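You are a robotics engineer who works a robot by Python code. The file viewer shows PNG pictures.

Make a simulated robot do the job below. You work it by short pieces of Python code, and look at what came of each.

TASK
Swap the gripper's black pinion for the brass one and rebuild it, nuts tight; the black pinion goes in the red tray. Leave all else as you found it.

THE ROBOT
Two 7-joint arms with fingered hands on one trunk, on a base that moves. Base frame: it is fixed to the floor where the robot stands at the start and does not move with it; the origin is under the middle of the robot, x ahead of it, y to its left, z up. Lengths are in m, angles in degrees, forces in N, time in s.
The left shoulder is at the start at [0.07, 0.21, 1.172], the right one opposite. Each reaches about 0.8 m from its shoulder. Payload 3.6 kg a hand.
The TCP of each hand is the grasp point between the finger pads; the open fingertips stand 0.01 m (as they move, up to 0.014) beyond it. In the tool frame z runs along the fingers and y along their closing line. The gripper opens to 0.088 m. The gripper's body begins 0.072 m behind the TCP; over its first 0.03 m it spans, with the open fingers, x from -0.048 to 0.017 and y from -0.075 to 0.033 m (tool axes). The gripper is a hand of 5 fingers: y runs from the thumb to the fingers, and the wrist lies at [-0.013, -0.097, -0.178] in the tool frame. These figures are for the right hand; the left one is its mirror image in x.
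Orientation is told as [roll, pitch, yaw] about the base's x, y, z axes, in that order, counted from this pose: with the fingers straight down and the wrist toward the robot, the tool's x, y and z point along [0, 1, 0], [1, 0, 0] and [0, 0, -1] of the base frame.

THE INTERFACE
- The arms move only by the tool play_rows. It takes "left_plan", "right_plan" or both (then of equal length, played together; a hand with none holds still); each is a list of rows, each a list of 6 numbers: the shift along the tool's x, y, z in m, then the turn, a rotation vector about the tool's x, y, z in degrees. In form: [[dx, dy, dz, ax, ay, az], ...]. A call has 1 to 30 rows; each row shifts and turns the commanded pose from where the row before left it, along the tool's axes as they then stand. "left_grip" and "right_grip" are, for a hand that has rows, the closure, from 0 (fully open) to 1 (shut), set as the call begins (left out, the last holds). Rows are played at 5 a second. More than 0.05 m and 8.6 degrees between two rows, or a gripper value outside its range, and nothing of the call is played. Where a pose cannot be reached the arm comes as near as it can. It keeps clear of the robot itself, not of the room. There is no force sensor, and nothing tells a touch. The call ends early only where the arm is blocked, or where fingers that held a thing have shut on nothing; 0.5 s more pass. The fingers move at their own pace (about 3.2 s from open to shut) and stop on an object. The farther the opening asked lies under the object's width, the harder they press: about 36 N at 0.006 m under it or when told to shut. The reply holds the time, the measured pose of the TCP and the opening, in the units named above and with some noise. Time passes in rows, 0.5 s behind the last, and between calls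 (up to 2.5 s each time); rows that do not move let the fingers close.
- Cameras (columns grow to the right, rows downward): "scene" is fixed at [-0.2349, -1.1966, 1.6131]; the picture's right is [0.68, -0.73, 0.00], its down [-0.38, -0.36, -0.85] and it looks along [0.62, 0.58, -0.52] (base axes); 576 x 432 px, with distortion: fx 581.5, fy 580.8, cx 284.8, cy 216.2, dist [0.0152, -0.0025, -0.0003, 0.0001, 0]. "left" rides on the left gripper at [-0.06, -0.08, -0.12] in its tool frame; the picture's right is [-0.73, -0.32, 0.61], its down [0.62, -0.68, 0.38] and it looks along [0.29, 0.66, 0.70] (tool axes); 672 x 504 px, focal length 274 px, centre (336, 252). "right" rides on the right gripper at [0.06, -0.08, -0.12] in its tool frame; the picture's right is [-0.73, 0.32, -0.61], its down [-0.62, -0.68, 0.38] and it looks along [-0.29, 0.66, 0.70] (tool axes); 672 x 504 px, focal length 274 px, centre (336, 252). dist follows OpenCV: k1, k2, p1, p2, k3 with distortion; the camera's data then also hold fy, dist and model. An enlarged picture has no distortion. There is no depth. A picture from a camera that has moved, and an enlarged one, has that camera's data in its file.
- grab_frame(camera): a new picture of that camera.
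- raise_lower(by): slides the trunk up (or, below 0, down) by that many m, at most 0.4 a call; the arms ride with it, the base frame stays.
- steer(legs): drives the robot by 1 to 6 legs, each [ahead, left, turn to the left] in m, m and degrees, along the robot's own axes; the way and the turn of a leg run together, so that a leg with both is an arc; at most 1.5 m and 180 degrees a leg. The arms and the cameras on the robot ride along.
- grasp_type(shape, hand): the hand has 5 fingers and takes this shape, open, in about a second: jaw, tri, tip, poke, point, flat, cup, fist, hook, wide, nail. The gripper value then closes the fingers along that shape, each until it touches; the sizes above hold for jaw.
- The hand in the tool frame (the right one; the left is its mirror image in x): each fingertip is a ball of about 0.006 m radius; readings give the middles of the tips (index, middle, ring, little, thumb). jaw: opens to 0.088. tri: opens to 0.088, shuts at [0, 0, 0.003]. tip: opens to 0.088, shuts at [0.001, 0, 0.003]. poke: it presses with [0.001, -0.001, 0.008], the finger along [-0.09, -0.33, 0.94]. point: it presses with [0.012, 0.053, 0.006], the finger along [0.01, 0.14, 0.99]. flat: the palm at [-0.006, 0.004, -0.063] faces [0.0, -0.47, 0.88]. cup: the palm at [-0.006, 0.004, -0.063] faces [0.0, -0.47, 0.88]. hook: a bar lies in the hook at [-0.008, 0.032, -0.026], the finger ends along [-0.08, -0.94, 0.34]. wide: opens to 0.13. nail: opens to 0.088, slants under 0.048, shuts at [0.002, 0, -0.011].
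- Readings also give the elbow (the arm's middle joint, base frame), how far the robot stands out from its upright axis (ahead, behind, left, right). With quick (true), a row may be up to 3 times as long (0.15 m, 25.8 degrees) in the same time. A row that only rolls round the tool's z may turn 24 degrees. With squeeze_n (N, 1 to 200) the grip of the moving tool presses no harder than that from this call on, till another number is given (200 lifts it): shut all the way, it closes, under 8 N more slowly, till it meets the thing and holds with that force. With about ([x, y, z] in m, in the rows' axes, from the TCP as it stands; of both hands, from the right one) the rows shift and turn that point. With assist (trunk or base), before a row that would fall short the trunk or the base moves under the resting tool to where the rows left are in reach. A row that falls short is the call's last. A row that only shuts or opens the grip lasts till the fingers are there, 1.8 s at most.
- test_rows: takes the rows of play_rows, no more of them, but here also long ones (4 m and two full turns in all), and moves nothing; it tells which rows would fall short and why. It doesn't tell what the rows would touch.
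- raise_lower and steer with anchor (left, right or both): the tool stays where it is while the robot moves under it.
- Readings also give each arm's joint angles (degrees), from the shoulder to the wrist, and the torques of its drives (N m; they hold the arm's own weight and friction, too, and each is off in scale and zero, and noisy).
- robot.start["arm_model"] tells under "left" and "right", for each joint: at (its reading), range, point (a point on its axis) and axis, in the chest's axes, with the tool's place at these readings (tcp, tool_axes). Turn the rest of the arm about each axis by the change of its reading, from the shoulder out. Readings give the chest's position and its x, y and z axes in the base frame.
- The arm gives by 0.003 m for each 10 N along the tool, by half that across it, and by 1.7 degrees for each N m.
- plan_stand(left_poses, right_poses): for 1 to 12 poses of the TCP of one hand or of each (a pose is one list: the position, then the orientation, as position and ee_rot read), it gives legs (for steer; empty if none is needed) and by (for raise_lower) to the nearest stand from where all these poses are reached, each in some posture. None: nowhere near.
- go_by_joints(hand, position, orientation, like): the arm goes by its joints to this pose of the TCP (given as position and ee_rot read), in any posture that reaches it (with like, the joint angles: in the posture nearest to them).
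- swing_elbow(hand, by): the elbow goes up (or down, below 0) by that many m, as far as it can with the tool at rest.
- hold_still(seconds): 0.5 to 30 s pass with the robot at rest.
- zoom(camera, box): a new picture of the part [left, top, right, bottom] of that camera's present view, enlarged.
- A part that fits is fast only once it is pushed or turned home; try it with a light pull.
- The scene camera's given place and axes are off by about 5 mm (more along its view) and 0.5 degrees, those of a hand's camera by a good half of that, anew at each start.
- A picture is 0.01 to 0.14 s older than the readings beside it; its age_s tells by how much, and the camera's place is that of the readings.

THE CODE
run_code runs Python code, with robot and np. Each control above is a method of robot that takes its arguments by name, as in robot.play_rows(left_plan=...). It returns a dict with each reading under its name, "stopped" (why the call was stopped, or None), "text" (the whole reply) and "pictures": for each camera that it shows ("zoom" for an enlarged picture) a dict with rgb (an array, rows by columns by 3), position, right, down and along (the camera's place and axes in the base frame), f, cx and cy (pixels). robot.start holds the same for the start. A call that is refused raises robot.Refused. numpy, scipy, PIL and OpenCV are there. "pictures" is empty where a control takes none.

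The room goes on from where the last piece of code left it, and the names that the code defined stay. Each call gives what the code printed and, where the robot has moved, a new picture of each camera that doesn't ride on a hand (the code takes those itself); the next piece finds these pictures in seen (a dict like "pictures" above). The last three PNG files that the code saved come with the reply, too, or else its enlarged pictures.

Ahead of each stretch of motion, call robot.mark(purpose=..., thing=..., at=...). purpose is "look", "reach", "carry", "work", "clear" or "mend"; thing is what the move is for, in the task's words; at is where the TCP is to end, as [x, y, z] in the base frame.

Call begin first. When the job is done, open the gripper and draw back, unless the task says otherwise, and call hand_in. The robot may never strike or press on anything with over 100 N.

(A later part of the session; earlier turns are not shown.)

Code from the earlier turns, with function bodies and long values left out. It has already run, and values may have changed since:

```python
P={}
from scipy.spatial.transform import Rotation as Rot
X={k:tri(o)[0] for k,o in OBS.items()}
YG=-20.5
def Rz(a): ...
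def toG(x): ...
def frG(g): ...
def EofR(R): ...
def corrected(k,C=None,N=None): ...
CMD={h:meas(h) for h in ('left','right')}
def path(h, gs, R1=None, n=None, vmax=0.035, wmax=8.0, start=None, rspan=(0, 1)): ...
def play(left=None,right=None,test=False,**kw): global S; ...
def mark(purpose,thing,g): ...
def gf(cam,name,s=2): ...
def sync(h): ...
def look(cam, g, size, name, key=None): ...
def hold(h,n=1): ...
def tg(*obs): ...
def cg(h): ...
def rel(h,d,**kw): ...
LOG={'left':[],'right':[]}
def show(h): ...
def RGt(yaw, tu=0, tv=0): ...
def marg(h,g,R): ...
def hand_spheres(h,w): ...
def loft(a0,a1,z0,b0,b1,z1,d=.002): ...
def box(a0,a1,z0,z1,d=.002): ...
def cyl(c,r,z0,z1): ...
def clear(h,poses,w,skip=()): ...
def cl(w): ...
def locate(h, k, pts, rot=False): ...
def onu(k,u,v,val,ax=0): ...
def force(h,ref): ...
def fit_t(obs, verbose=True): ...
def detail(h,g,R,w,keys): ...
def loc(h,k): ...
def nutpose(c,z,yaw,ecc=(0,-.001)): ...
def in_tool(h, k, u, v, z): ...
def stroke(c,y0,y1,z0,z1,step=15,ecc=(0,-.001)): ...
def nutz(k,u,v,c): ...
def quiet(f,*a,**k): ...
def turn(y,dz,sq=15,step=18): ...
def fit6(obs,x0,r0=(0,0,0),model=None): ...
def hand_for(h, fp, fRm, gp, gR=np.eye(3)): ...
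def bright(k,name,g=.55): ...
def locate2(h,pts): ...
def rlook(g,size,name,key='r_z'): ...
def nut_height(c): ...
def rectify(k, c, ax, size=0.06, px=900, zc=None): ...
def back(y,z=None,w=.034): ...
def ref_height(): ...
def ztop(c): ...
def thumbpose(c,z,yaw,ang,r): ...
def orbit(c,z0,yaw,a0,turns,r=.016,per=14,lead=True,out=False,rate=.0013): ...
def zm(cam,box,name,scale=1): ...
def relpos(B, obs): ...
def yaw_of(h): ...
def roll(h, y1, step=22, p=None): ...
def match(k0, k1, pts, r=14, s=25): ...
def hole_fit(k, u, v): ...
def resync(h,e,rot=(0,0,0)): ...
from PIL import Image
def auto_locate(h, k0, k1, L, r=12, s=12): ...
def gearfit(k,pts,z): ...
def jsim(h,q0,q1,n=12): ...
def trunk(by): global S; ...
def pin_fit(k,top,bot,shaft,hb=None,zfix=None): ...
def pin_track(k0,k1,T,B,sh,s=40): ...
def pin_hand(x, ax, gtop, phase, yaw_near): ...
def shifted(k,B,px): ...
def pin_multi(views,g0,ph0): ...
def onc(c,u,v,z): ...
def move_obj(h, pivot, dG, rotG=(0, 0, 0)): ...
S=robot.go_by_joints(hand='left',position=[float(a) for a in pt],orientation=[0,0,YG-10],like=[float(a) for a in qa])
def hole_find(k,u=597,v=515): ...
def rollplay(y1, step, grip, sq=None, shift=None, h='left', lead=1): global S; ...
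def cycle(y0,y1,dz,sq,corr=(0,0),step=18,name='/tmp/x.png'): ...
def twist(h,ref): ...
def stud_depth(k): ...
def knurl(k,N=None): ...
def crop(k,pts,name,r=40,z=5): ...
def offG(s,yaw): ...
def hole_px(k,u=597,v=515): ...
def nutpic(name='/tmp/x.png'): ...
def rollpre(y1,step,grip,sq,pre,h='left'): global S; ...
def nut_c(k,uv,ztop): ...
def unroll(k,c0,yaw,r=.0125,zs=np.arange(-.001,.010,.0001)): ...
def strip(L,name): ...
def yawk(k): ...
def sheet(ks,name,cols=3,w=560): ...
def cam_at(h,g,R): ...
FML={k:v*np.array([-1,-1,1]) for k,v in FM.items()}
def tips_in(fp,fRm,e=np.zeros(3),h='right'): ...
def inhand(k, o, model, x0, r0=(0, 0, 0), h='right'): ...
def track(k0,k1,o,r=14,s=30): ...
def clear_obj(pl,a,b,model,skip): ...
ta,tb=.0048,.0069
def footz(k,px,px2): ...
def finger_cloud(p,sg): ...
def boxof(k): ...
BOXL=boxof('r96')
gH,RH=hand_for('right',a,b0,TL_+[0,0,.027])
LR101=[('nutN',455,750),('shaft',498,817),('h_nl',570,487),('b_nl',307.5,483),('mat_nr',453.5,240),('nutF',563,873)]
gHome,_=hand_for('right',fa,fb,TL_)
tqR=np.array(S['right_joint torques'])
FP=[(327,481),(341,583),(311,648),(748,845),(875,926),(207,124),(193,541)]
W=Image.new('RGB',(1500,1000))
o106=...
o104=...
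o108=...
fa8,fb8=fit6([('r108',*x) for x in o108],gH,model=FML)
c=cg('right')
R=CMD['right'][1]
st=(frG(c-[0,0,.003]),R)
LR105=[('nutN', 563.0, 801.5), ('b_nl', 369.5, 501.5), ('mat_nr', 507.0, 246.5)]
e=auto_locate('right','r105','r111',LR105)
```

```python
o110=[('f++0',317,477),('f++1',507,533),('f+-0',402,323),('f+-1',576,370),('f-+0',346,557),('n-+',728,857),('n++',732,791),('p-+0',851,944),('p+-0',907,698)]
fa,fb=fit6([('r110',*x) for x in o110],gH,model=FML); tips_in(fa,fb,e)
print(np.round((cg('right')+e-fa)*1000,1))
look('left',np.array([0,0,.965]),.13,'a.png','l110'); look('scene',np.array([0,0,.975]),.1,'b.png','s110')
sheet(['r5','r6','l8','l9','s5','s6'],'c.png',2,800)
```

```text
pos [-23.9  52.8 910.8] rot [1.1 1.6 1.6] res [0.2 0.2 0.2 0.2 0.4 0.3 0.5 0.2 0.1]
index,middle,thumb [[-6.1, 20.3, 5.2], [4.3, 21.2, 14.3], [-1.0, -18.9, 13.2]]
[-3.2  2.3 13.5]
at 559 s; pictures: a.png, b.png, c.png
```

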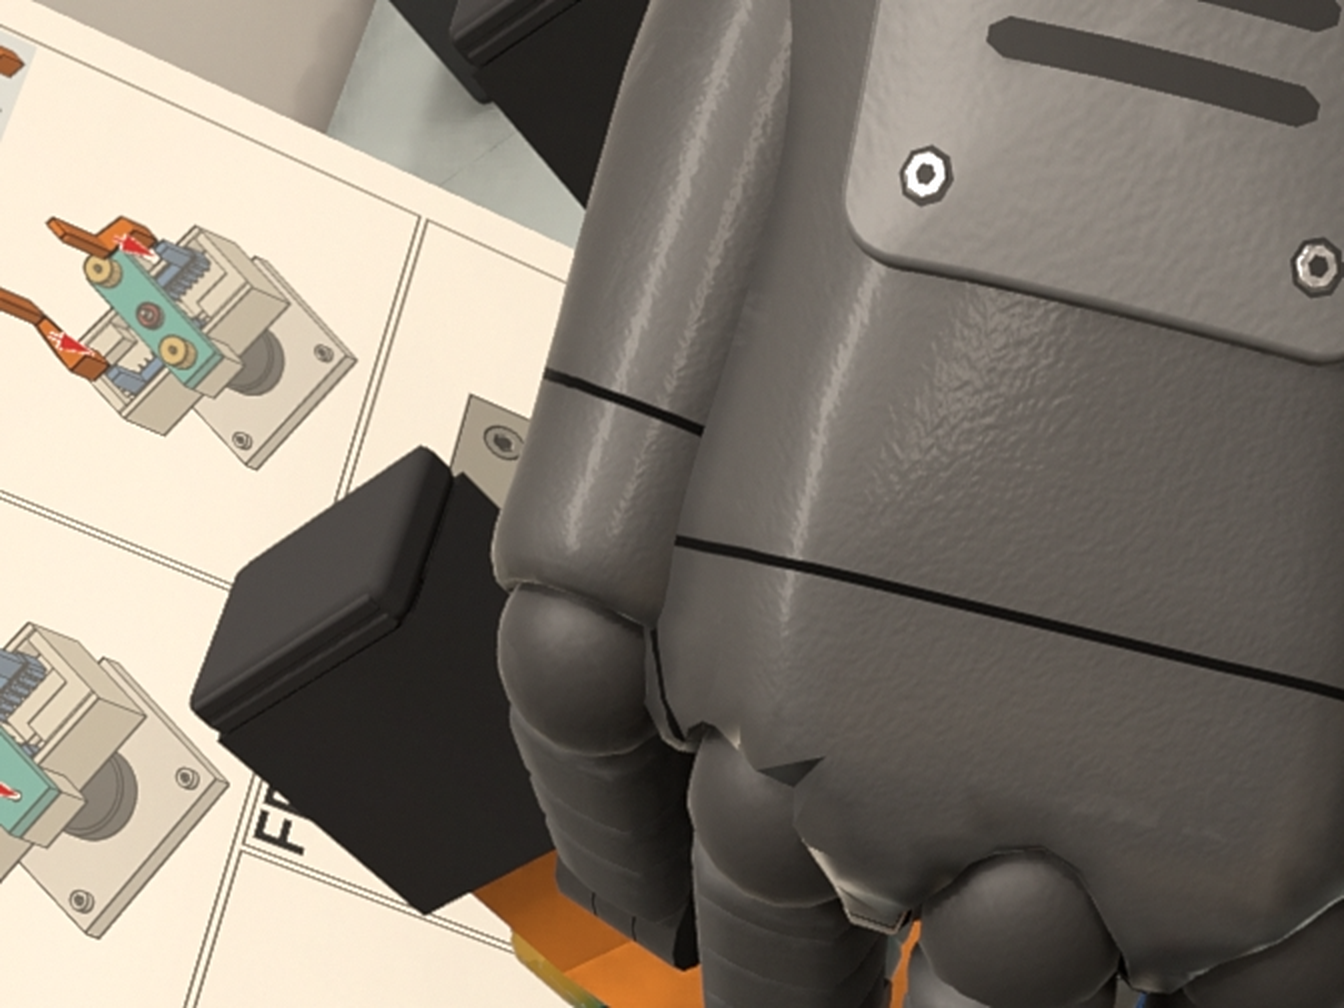

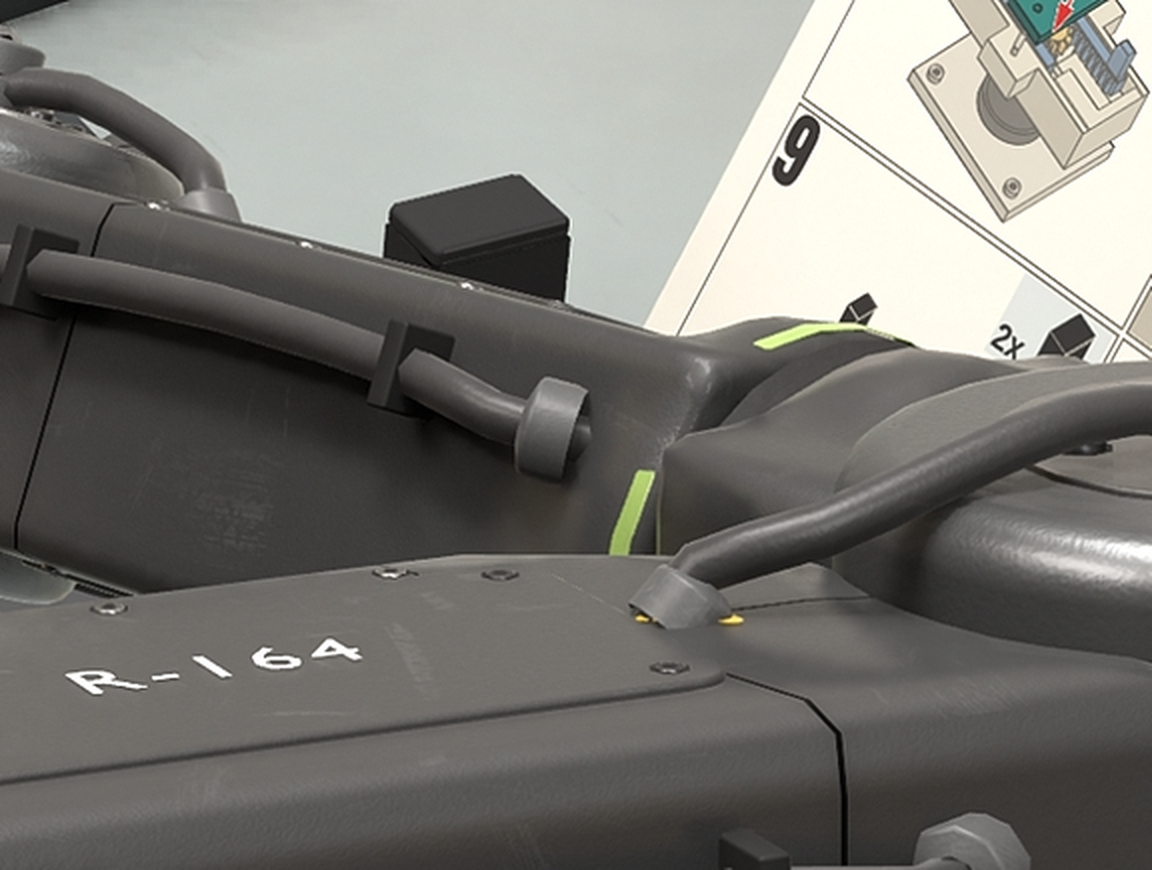

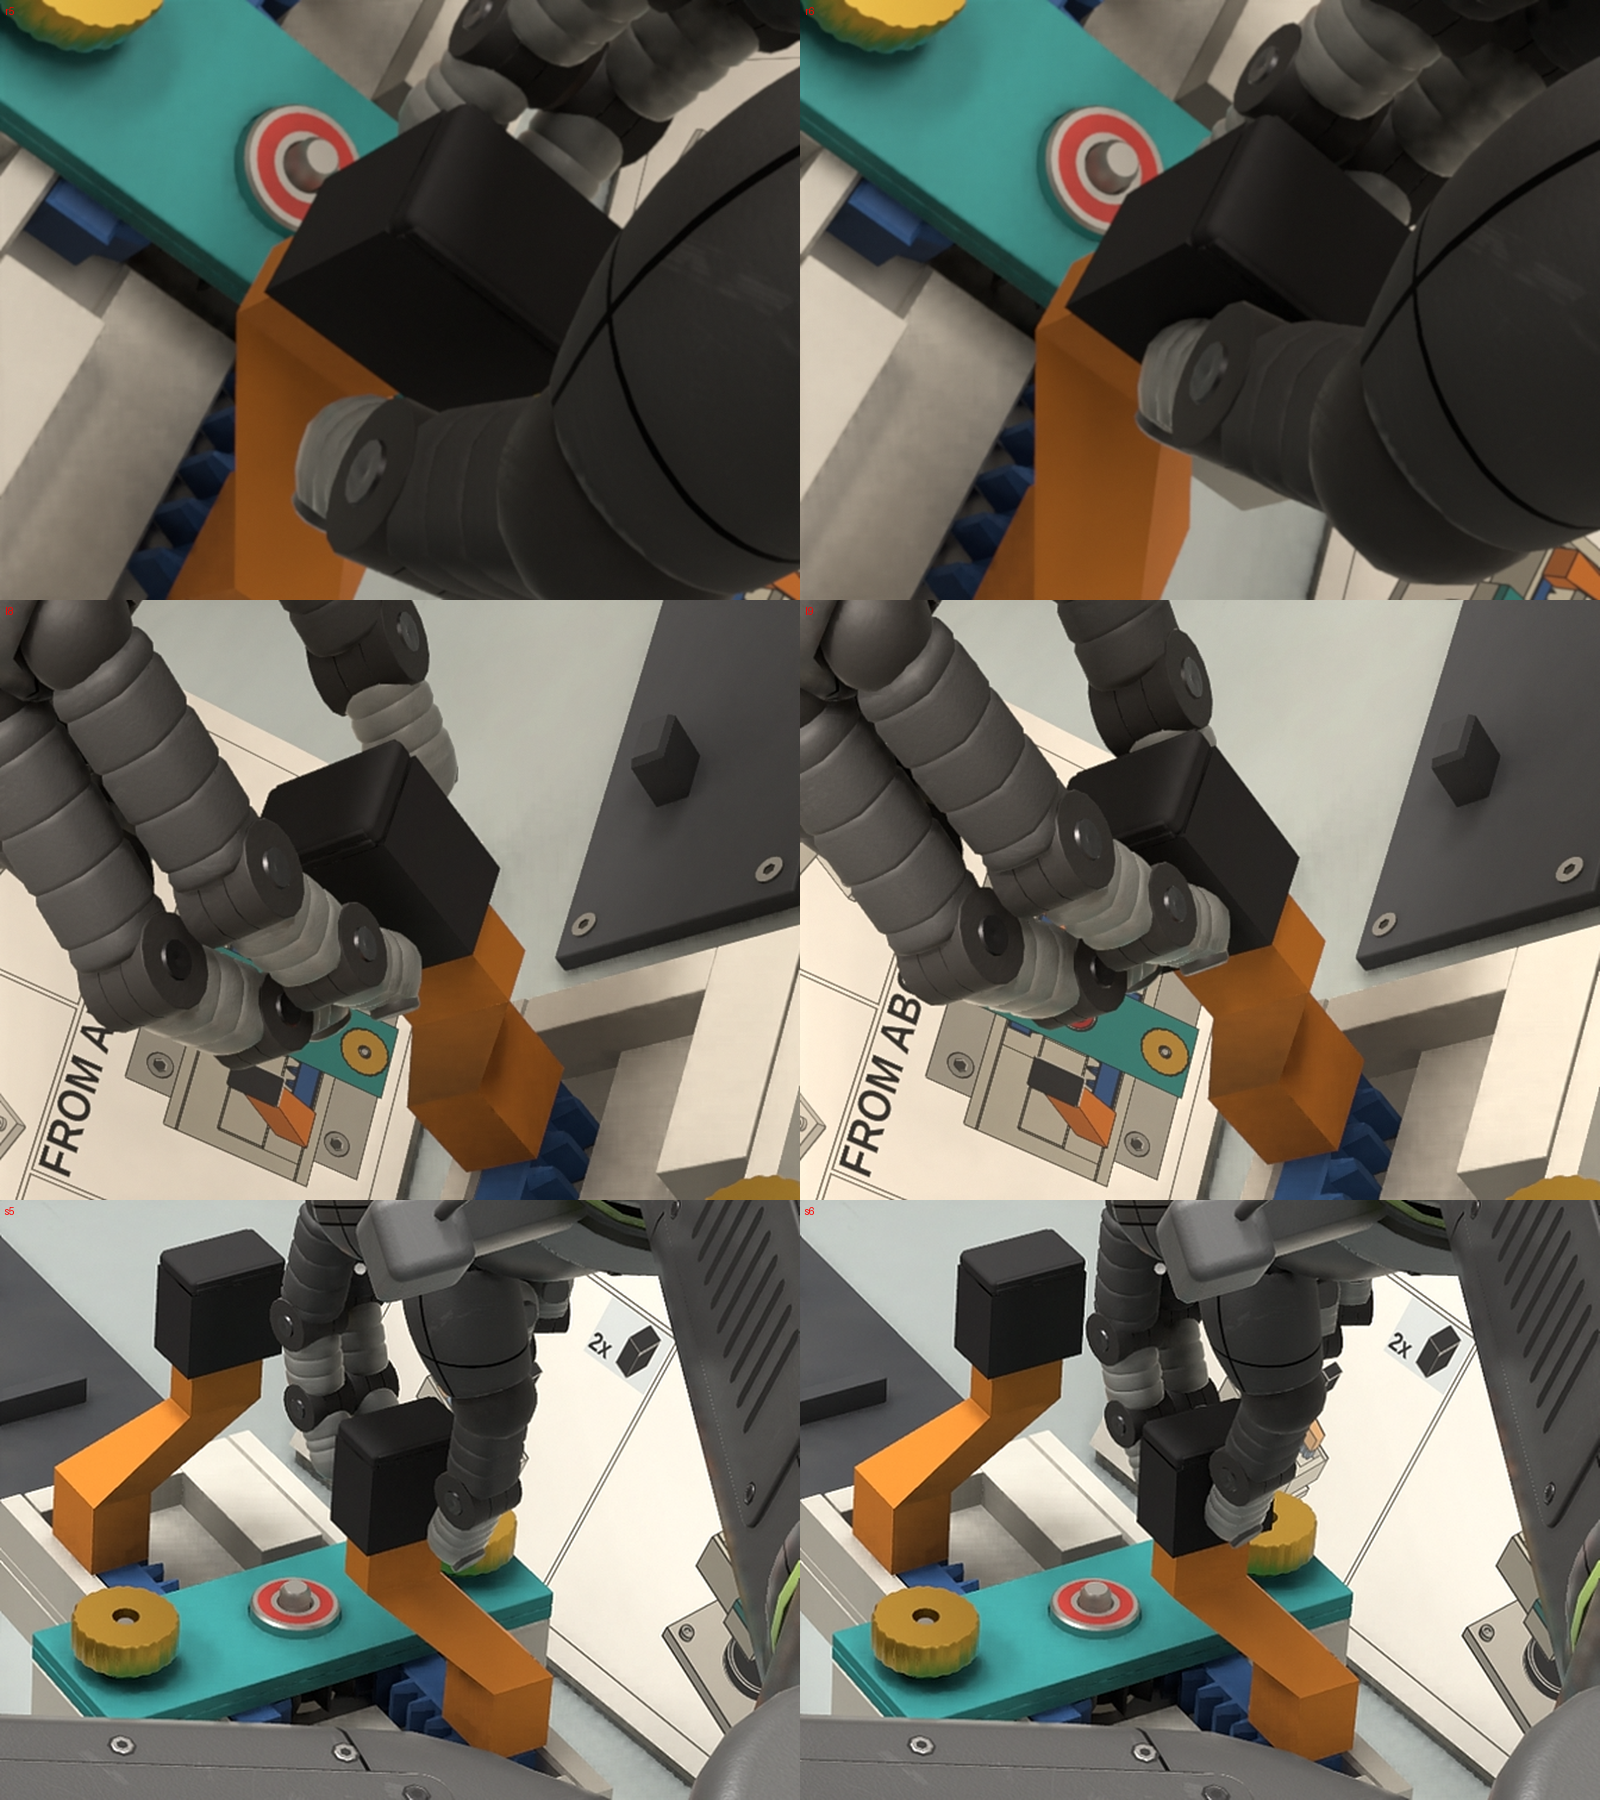

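```python
resync('right',e); c=cg('right'); R=CMD['right'][1]; st=(frG(c+[.0015,-.0008,.0018]),R)
play(right=[st]*3,right_grip=1.0,squeeze_n=12)
P['r112']=zm('right',BOXL,'a.png',2); P['r113']=gf('right','/tmp/y.jpg'); e=auto_locate('right','r105','r113',LR105)
o112=track('r104','r112',o104,r=10,s=30); a,b=inhand('r112',o112,FML,gH); tips_in(a,b); print(S['right_fingertips'])
```

```text
right cmd [-25.6  54.3 926.2] [-44.8   0.9  90.3] err tcp [ 0.4  1.6 -0.5] cam [-0.3  1.9 -0.9] rot [-0.2 -0.2  0.1] w 0.016 
   q [87, 13, -108, 113, 22, -52, 24] tq [12.76, -0.6, 5.69, 0.12, -0.4, 0.05, 0.02] t 560.3 None [90.0, -110.0]
[('nutN', 559.0, 792.5), ('b_nl', 367.5, 496.0), ('mat_nr', 505.0, 242.5)]
seen err [ 0.6  0.7 -0.7] res [0.28 0.07 0.26]
[('f++0', 323.0, 450.5, 0.74), ('f+-1', 574.5, 347.5, 0.98), ('n-+', 728.0, 846.0, 0.91), ('n++', 741.5, 768.5, 0.91), ('p-+0', 839.5, 933.0, 0.78), ('p+-0', 903.0, 682.0, 0.62), ('f-+0', 344.5, 535.0, 0.99), ('f+-0', 405.0, 304.0, 0.72)]
pos [-24.5  53.2 912.4] rot [ 0.4  2.2 -1. ] res [0.3 0.2 0.2 0.2]
index,middle,thumb [[-4.8, 14.8, 6.2], [4.3, 14.3, 16.1], [0.1, -14.0, 13.2]]
[[0.0072, 0.0139, 0.0028], [-0.0062, 0.0129, 0.0027], [-0.0209, -0.0064, -0.0499], [-0.0297, -0.0071, -0.0548], [-0.0003, -0.0152, 0.0016]]
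at 560 s; pictures: scene, a.png
```

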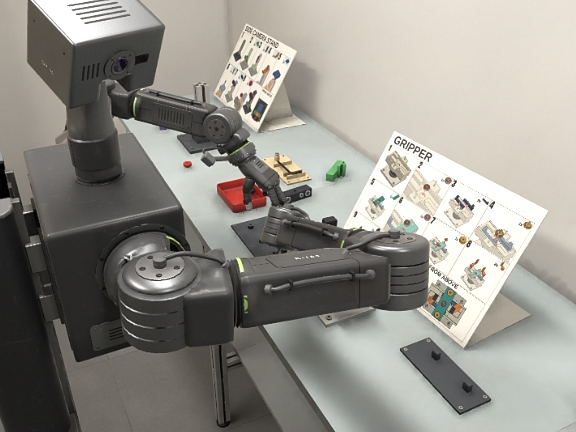

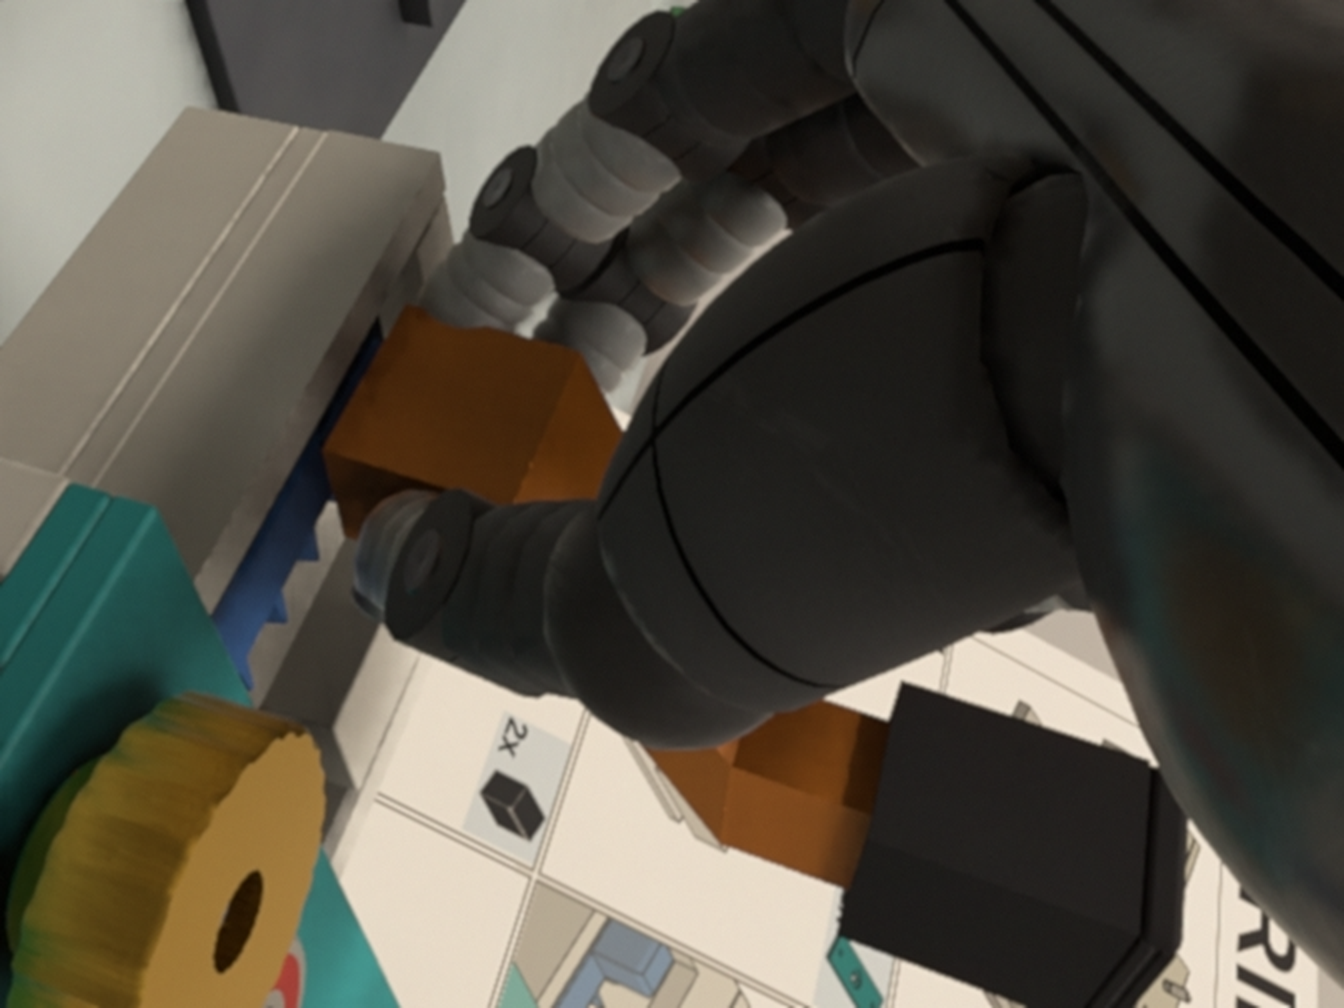

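```python
o112=[('f++0',323,451),('f+-0',407,305),('f+-1',576,348),('f-+0',344.5,535),('n-+',723,845),('n++',731,762),('p-+0',840,933),('p+-0',903,682)]
fa,fb=fit6([('r112',*x) for x in o112],gH,model=FML); tips_in(fa,fb,e); print(np.round((cg('right')+e-fa)@fb*1000,1))
```

```text
pos [-21.8  55.2 911.1] rot [ 1.3  1.8 -1. ] res [0.4 0.2 0.5 0.3 0.1 0.5 0.2 0.2]
index,middle,thumb [[-6.8, 13.6, 6.6], [2.4, 13.2, 16.4], [-1.9, -15.2, 14.0]]
[-3.6  0.  14.3]
at 560 s; pictures: none, as the robot has not moved
```

```python
resync('right',e); c=cg('right'); R=CMD['right'][1]; st=(frG(c+[0,0,.0013]),R)
play(right=[CMD['right'],st,st],right_grip=cl(.024))
P['r114']=zm('right',BOXL,'a.png',2); P['r115']=gf('right','/tmp/y.jpg'); e=auto_locate('right','r105','r115',LR105)
o114=track('r110','r114',o110,r=10,s=30); fa,fb=fit6([('r114',*x) for x in o114],gH,model=FML); tips_in(fa,fb,e); print(np.round((cg('right')+e-fa)@fb*1000,1))
```

```text
right cmd [-25.   54.9 926.8] [-44.8   0.9  90.3] err tcp [-0.4  0.2 -1.2] cam [-1.2  0.3 -1.9] rot [-0.2 -0.2  0.1] w 0.0229 
   q [87, 13, -108, 113, 22, -52, 24] tq [13.32, 0.4, 5.52, 0.37, -0.32, 0.1, -0.01] t 561.6 None [90.0, -110.0]
[('nutN', 559.0, 789.0), ('b_nl', 368.0, 495.0), ('mat_nr', 505.5, 242.0)]
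seen err [-0.  -0.6 -1.1] res [0.43 0.07 0.43]
[('f++0', 311.0, 447.0, 0.91), ('f++1', 502.0, 503.0, 0.89), ('f+-0', 400.5, 296.5, 0.81), ('f+-1', 592.0, 378.5, 0.91), ('f-+0', 341.5, 528.5, 0.99), ('n-+', 743.0, 847.0, 0.95), ('n++', 722.0, 763.0, 0.98), ('p-+0', 838.0, 928.5, 0.74), ('p+-0', 895.5, 680.5, 0.8)]
pos [-25.4  52.9 912.3] rot [ 2.4 -0.   1.4] res [0.3 0.2 0.1 4.  0.2 0.5 1.8]
index,middle,thumb [[-1.9, 18.6, 5.6], [9.0, 20.2, 14.9], [1.9, -16.2, 13.0]]
[ 0.5  2.  13.3]
at 562 s; pictures: scene, a.png
```

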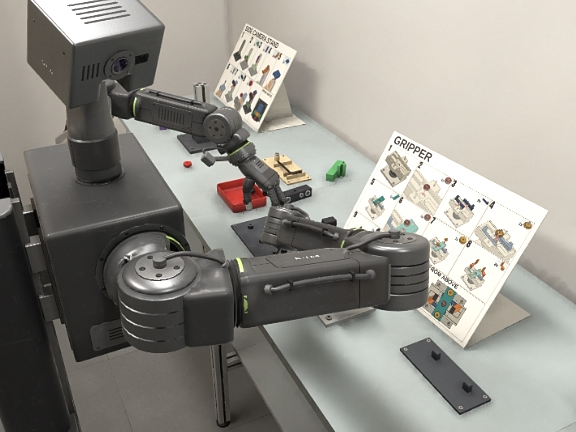

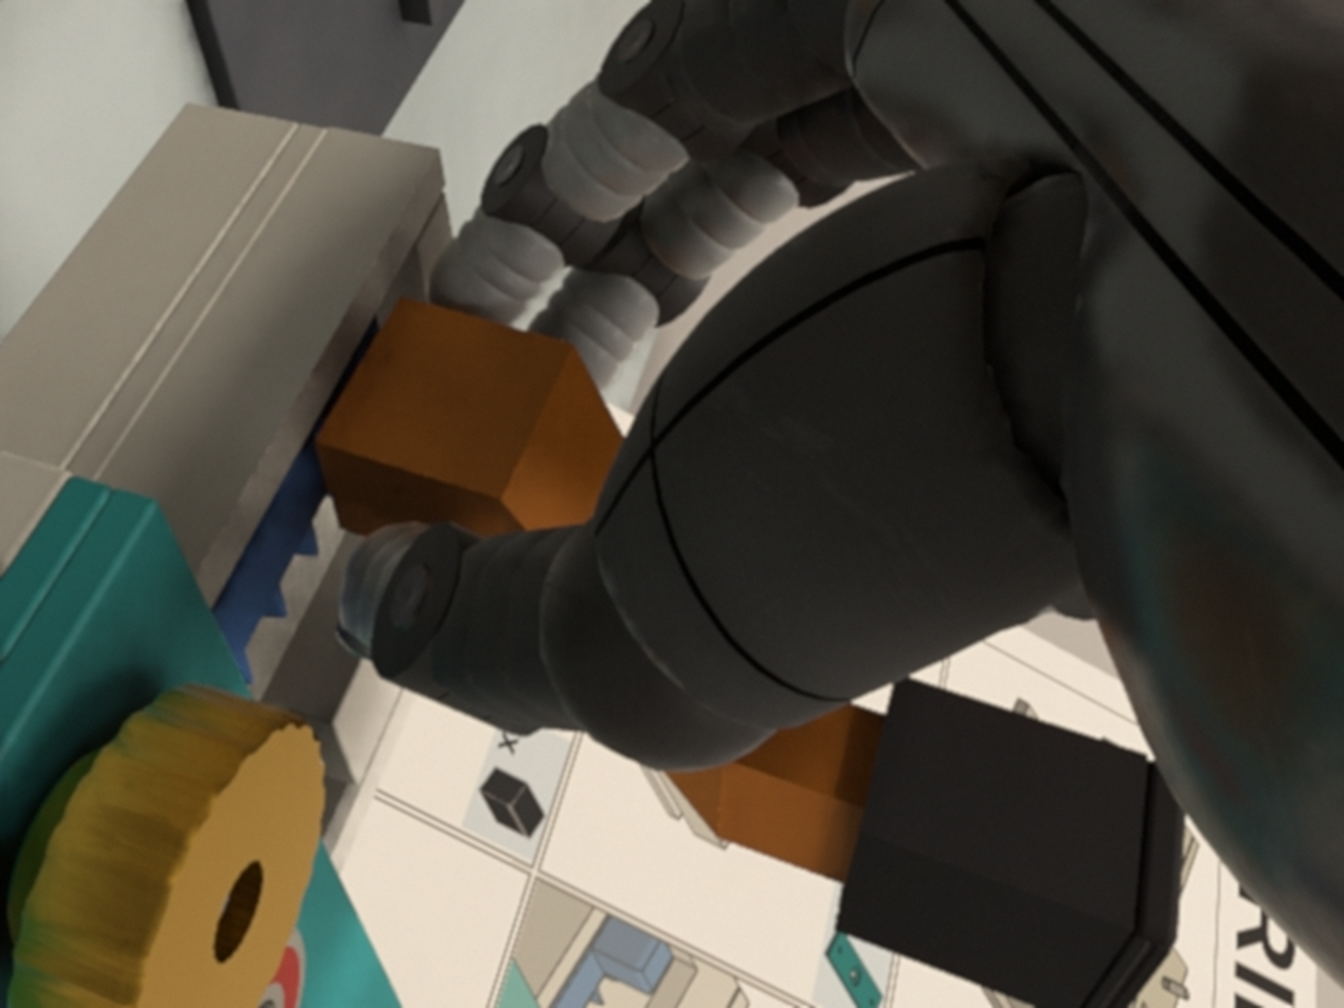

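```python
o114=[('f++0',314,441),('f++1',501,498),('f+-0',401,298),('f+-1',572,344),('f-+0',341,528),('n-+',718,838),('n++',722,763),('p-+0',838,928),('p+-0',895,680)]
fa,fb=fit6([('r114',*x) for x in o114],gH,model=FML)
def pin_u(k,fa,u=-.0237):
    d=fa+[0,0,.02]-toG(corrected(k)['position']); return fa+d*(u-fa[0])/d[0]
fa=pin_u('r114',fa); print(fa); tips_in(fa,fb,e); print(np.round((cg('right')+e-fa)@fb*1000,1), S['right_fingertips'])
```

```text
pos [-22.7  54.9 910.7] rot [ 2.3  1.3 -0. ] res [0.2 0.3 0.  0.2 0.4 0.3 0.3 0.2 0.3]
[-0.0237  0.0542  0.9111]
index,middle,thumb [[-4.3, 17.3, 6.8], [6.4, 19.2, 16.3], [0.3, -17.4, 14.3]]
[-1.6  0.7 14.6] [[0.0067, 0.017, 0.0028], [-0.0076, 0.0183, 0.0039], [-0.0211, -0.0056, -0.0476], [-0.0305, -0.0074, -0.0526], [-0.0003, -0.0181, 0.0022]]
at 562 s; pictures: none, as the robot has not moved
```

```python
resync('right',e); c=cg('right'); R=CMD['right'][1]; st=(frG(c+[-.0003,0,.0016]),R)
play(right=[st])
play(right=hold('right',1),right_grip=1.0,squeeze_n=12)
P['r116']=zm('right',BOXL,'a.png',2); P['r117']=gf('right','/tmp/y.jpg'); e=auto_locate('right','r105','r117',LR105); print(S['right_fingertips'])
```

```text
right cmd [-25.3  54.4 927.3] [-44.8   0.9  90.3] err tcp [-0.5  2.1 -0.2] cam [-0.7  0.9 -0.1] rot [-0.2 -0.2  0. ] w 0.0231 
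   q [88, 13, -108, 113, 22, -53, 24] tq [13.3, -0.49, 5.64, 0.48, -0.28, 0.0, -0.03] t 562.4 None [90.0, -110.0]
right cmd [-25.3  54.4 927.3] [-44.8   0.9  90.3] err tcp [-0.5  2.2 -0.1] cam [-0.7  1.   0. ] rot [-0.2 -0.2  0.1] w 0.0152 
   q [88, 13, -108, 113, 22, -53, 24] tq [12.89, -0.16, 5.63, 0.24, -0.38, 0.08, -0.02] t 563.9 None [90.0, -110.0]
[('nutN', 548.5, 788.0), ('b_nl', 362.0, 496.0), ('mat_nr', 500.5, 243.5)]
seen err [-0.3  0.3  0.6] res [0.45 0.11 0.51]
[[0.008, 0.0131, 0.004], [-0.0081, 0.0133, 0.0028], [-0.0205, -0.0066, -0.0515], [-0.0302, -0.006, -0.0577], [-0.0004, -0.0141, 0.0025]]
at 564 s; pictures: scene, a.png
```

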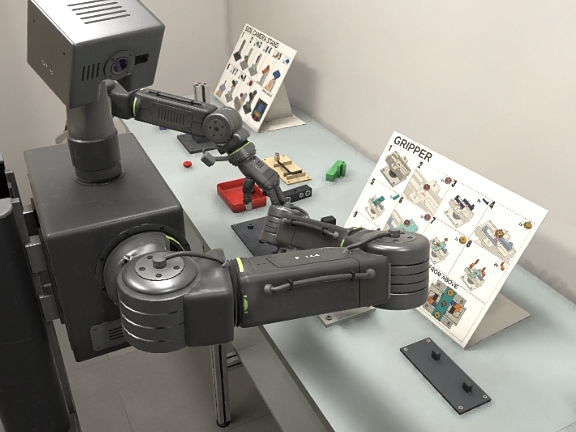

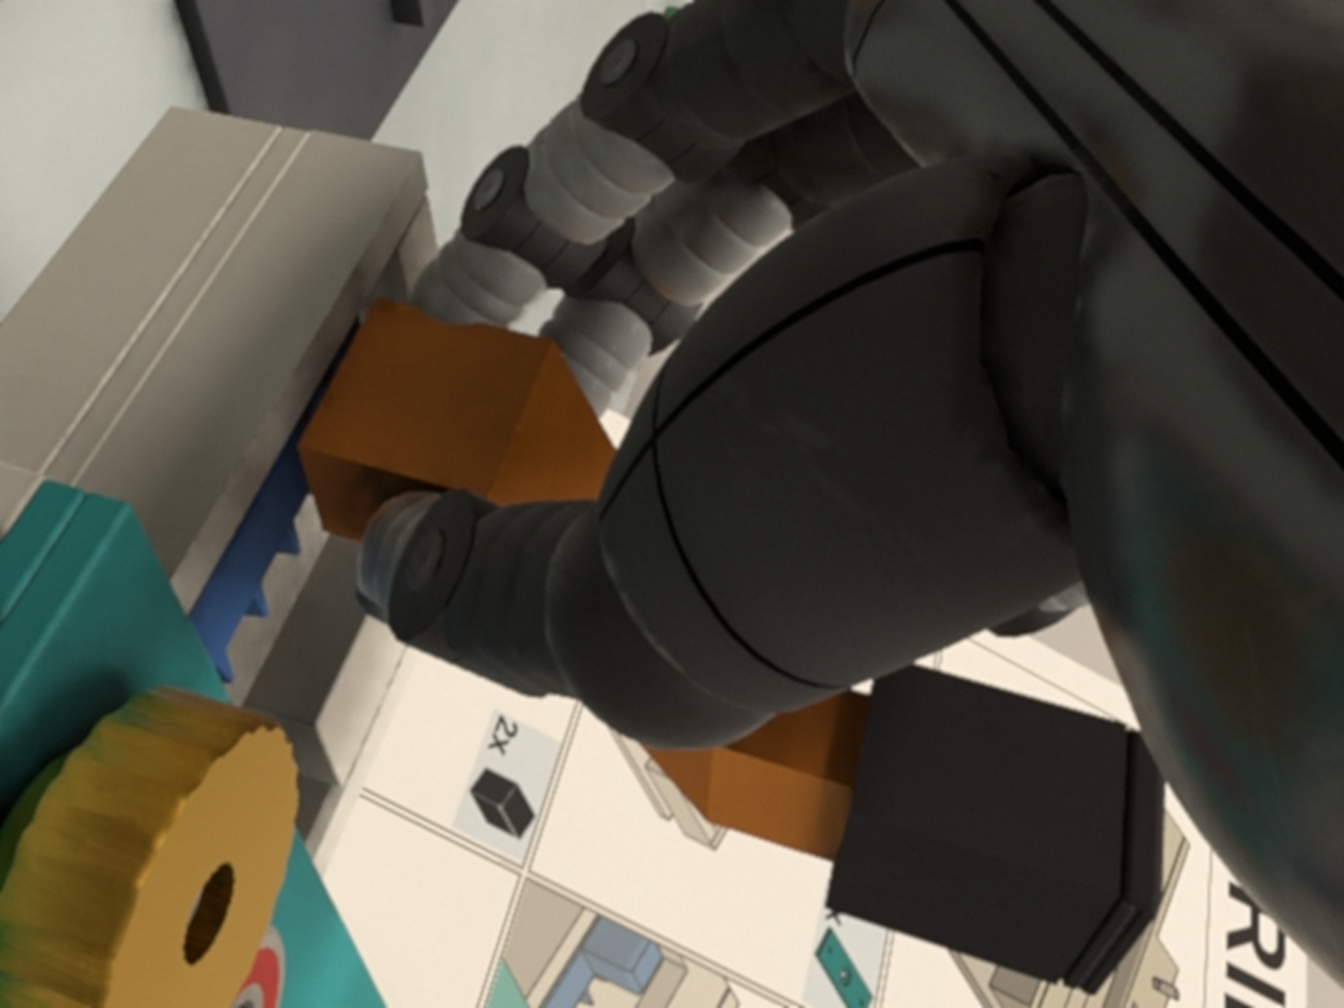

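```python
o116=[('f++0',297,446),('f++1',485,499),('f+-0',376,299),('f+-1',552,340),('f-+0',325,532),('n-+',706,820),('n++',713,748),('p-+0',827,905),('p-+1',1065,980)]
fa,fb=fit6([('r116',*x) for x in o116],gH,model=FML); fa=pin_u('r116',fa); print(fa); tips_in(fa,fb,e); print(np.round((cg('right')+e-fa)@fb*1000,1))
```

```text
pos [-23.6  54.1 910.9] rot [-0.7  2.2  0.6] res [0.1 0.1 0.1 0.3 0.5 0.4 0.3 0.4 0.1]
[-0.0237  0.054   0.911 ]
index,middle,thumb [[-5.0, 13.6, 8.2], [5.1, 13.8, 20.8], [-0.5, -13.6, 15.5]]
[-2.5  0.5 16.8]
at 564 s; pictures: none, as the robot has not moved
```

```python
resync('right',e); tqR=np.array(S['right_joint torques'])
fb=Rot.from_rotvec(np.radians([-.6,2.,.6])).as_matrix()
g1,R1=hand_for('right',fa,fb,np.array([-.0239,.0539,.9265]))
play(right=path('right',[g1],R1,n=5,rspan=(0,.4))); force('right',tqR)
P['r118']=zm('right',BOXL,'a.png',2); P['r119']=gf('right','/tmp/y.jpg'); e=auto_locate('right','r101','r119',LR101)
o118=track('r116','r118',o116,r=10,s=15); fa,fb=fit6([('r118',*x) for x in o118],gH,model=FML); fa=pin_u('r118',fa); print(fa); tips_in(fa,fb,e)
```

```text
right cmd [-26.4  54.5 943.3] [-46.8   0.3  89.7] err tcp [ 1.7  1.8 -0.2] cam [ 1.5  0.6 -0.7] rot [-0.2 -0.   0.1] w 0.0153 
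   q [88, 13, -107, 115, 21, -55, 24] tq [13.36, 0.2, 5.9, 0.16, -0.34, 0.03, -0.07] t 565.3 None [90.0, -110.0]
hand pushes with [-0.3 -0.7  0.7] N
[('nutN', 483.5, 768.0), ('shaft', 518.5, 829.0), ('h_nl', 574.5, 483.5), ('b_nl', 316.5, 484.0), ('mat_nr', 463.0, 232.0), ('nutF', 578.5, 881.0)]
seen err [1.  0.9 0. ] res [0.3  0.84 3.43 0.62 0.85 1.04]
[('f++0', 298.0, 445.5, 0.93), ('f++1', 486.5, 499.5, 0.99), ('f+-0', 382.5, 300.5, 0.65), ('f+-1', 554.0, 341.0, 0.97), ('f-+0', 325.0, 530.5, 0.9), ('n-+', 701.5, 825.0, 0.98), ('n++', 698.0, 749.5, 0.93), ('p-+0', 823.0, 910.5, 0.95), ('p-+1', 1061.0, 992.0, 1.0)]
pos [-22.6  55.1 926.6] rot [ 0.6  0.5 -0.2] res [0.2 0.2 0.4 0.4 0.5 1.5 0.2 0.1]
[-0.0237  0.0544  0.9269]
index,middle,thumb [[-4.3, 14.4, 9.1], [6.3, 13.5, 20.0], [0.3, -13.0, 15.3]]
at 565 s; pictures: scene, a.png
```

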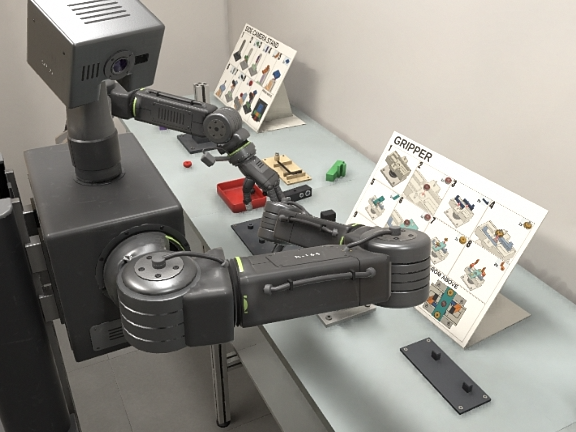

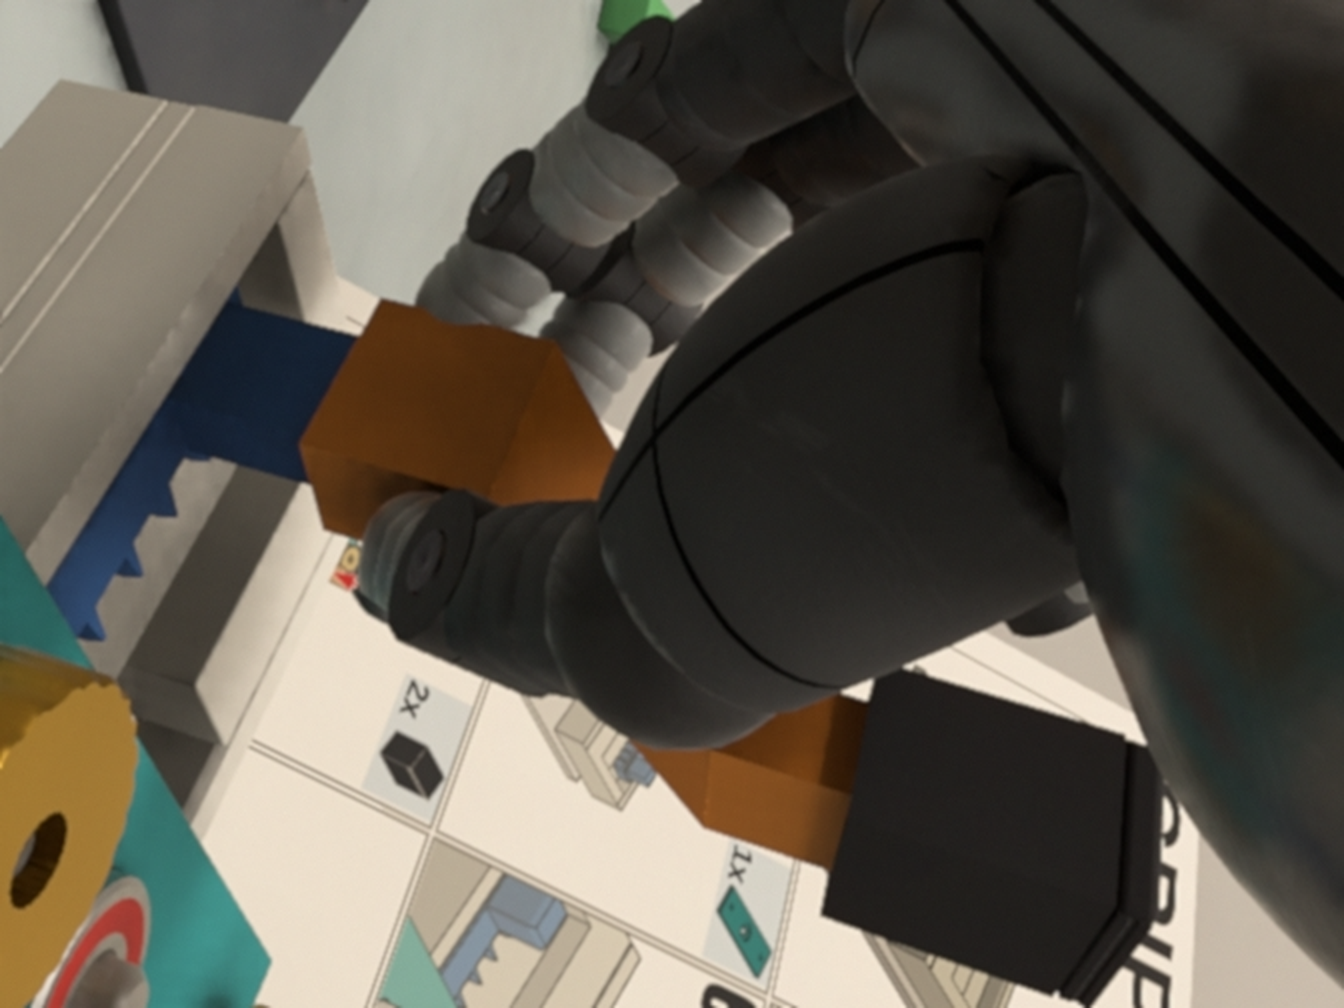

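```python
resync('right',[.0006,.0005,0])
p,R=move_obj('right',fa,[0,0,.005],(-.5,-.4,0))
play(right=[(p,R)])
P['r120']=zm('right',BOXL,'a.png',2); P['r121']=gf('right','/tmp/y.jpg'); e=auto_locate('right','r101','r121',[x for x in LR101 if x[0]!='h_nl'])
o118=[('f++0',298,445.5),('f++1',486.5,499.5),('f+-0',379,299),('f+-1',554,341),('f-+0',325,530.5),('n-+',701.5,825),('n++',710,753),('p-+0',823,912),('p-+1',1061,992)]
o120=track('r118','r120',o118,r=10,s=15); fa,fb=fit6([('r120',*x) for x in o120],gH,model=FML); tips_in(fa,fb,e)
```

```text
right cmd [-25.9  55.1 948.3] [-47.2   0.8  89.7] err tcp [0.5 2.5 0.1] cam [-0.5  1.5  0.1] rot [0.  0.  0.1] w 0.0153 
   q [89, 13, -107, 115, 22, -56, 24] tq [13.34, -0.38, 5.81, 0.34, -0.35, -0.01, -0.06] t 566.0 None [90.0, -110.0]
[('nutN', 460.5, 759.5), ('shaft', 500.5, 821.0), ('b_nl', 304.0, 479.5), ('mat_nr', 453.5, 230.0), ('nutF', 562.5, 873.5)]
seen err [-0.3  0.2 -0.4] res [0.56 0.16 0.35 0.14 0.55]
[('f++0', 298.5, 446.0, 0.98), ('f++1', 486.0, 500.0, 0.98), ('f+-0', 379.0, 299.0, 0.99), ('f+-1', 554.0, 341.0, 0.99), ('f-+0', 327.5, 531.0, 0.85), ('n-+', 701.5, 825.0, 1.0), ('n++', 710.0, 753.0, 0.99), ('p-+0', 823.0, 912.0, 1.0), ('p-+1', 1061.0, 992.0, 1.0)]
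pos [-23.5  54.9 931.2] rot [ 0.3  0.1 -0.2] res [0.1 0.1 0.1 0.3 0.6 0.5 0.3 0.3 0.1]
index,middle,thumb [[-5.2, 13.8, 9.3], [5.3, 13.0, 20.2], [-0.7, -13.6, 15.6]]
at 566 s; pictures: scene, a.png
```

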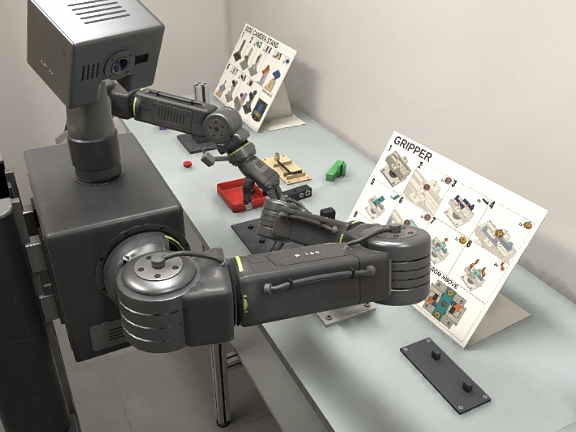

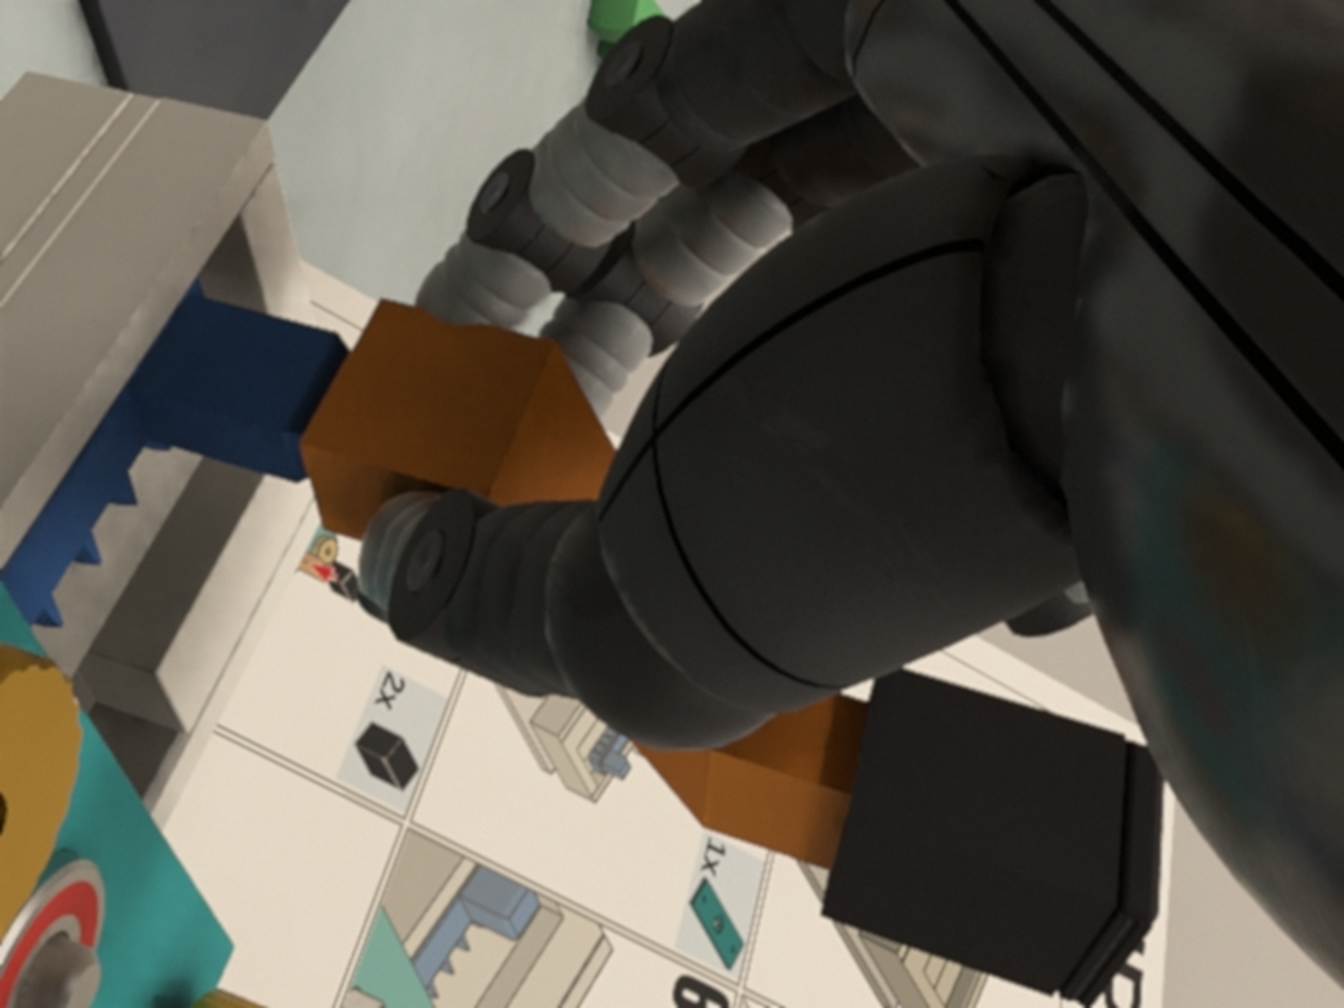

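```python
print(np.round(onu('r120',203,299,-.0242-ta)*1000,1),np.round(onu('r120',338,334,-.0242-ta)*1000,1))
resync('right',e); c=cg('right'); R=CMD['right'][1]
gS=np.array([c[0]-.0003,c[1]-.0007,c[2]-(fa[2]-.9095)]); print(gS)
mark('work','left gripper finger',gS)
play(right=path('right',[[gS[0],gS[1],c[2]-.002],gS+[0,0,.002]],n=6)); tqR=np.array(S['right_joint torques'])
P['r122']=zm('right',BOXL,'a.png',2); P['r123']=gf('right','/tmp/y.jpg'); e=auto_locate('right','r105','r123',LR105)
o122=track('r118','r122',o118,r=10,s=15); fa,fb=fit6([('r122',*x) for x in o122],gH,model=FML); fa=pin_u('r122',fa); print(fa)
assert abs(fa[2]-.9115)<.002
resync('right',e); c=cg('right'); zN=c[2]-(fa[2]-.9095); print(zN)
play(right=path('right',[[c[0],c[1],zN-.005]],n=4),right_grip=1.0,squeeze_n=16); force('right',tqR)
P['r124']=zm('right',BOXL,'b.png',2); P['r125']=gf('right','/tmp/y.jpg'); e=auto_locate('right','r105','r125',LR105)
o124=track('r122','r124',o122,r=10,s=15); fa,fb=fit6([('r124',*x) for x in o124],gH,model=FML); fa=pin_u('r124',fa); print(fa); tips_in(fa,fb,e)
```

```text
[-29.   60.9 910.6] [-29.   60.9 927.7]
[-0.0265  0.0547  0.9262]
right cmd [-26.5  54.7 928.2] [-47.2   0.8  89.7] err tcp [ 0.7 -0.4  0.8] cam [-0.9 -1.1  0.4] rot [0.  0.  0.2] w 0.0155 
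   q [86, 13, -108, 114, 19, -55, 24] tq [12.36, 0.45, 5.38, 0.04, -0.46, 0.03, 0.0] t 567.5 None [90.0, -110.0]
[('nutN', 552.5, 781.5), ('b_nl', 358.0, 486.5), ('mat_nr', 498.5, 231.5)]
seen err [ 0.2 -1.5  1.2] res [0.37 0.19 0.39]
[('f++0', 298.5, 445.0, 0.99), ('f++1', 486.5, 500.0, 0.99), ('f+-0', 370.0, 314.0, 0.62), ('f+-1', 554.0, 340.5, 0.98), ('f-+0', 325.5, 530.5, 0.91), ('n-+', 702.0, 824.5, 1.0), ('n++', 711.0, 753.0, 0.99), ('p-+0', 824.0, 911.0, 1.0), ('p-+1', 1062.5, 990.0, 0.98)]
pos [-23.8  52.6 912.7] rot [ 0.1  0.2 -0.1] res [0.1 0.1 0.3 0.4 0.5 0.3 0.3 0.1]
[-0.0237  0.0526  0.9127]
0.9261882551556334
right cmd [-26.3  53.1 921.2] [-47.2   0.8  89.7] err tcp [0.2 1.9 3.4] cam [-1.1  1.6  4.4] rot [ 0.2 -0.3  0.1] w 0.0134 
   q [85, 13, -108, 114, 17, -55, 24] tq [8.52, 0.89, 1.76, -0.03, 0.88, -0.11, 0.13] t 568.6 None [90.0, -110.0]
hand pushes with [-1.  -1.6 -8.3] N
[('nutN', 573.5, 794.0), ('b_nl', 368.0, 490.5), ('mat_nr', 507.0, 233.0)]
seen err [-0.7  0.3  4. ] res [0.48 0.03 0.54]
[('f++0', 313.5, 460.0, 0.15), ('f++1', 494.5, 498.0, 0.98), ('f+-1', 550.0, 338.5, 0.88), ('f-+0', 334.5, 532.0, 0.87), ('n-+', 714.0, 820.5, 1.0), ('n++', 720.5, 749.5, 0.97), ('p-+0', 837.5, 905.0, 1.0), ('p-+1', 1077.0, 982.0, 0.99)]
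pos [-23.   53.6 908.8] rot [-0.  -1.5 -0.4] res [0.4 0.7 0.4 0.6 0.3 0.3 0.1]
[-0.0237  0.0532  0.909 ]
index,middle,thumb [[-5.5, 12.6, 8.1], [3.8, 14.1, 18.7], [-1.2, -13.6, 16.6]]
at 569 s; pictures: scene, a.png, b.png
```

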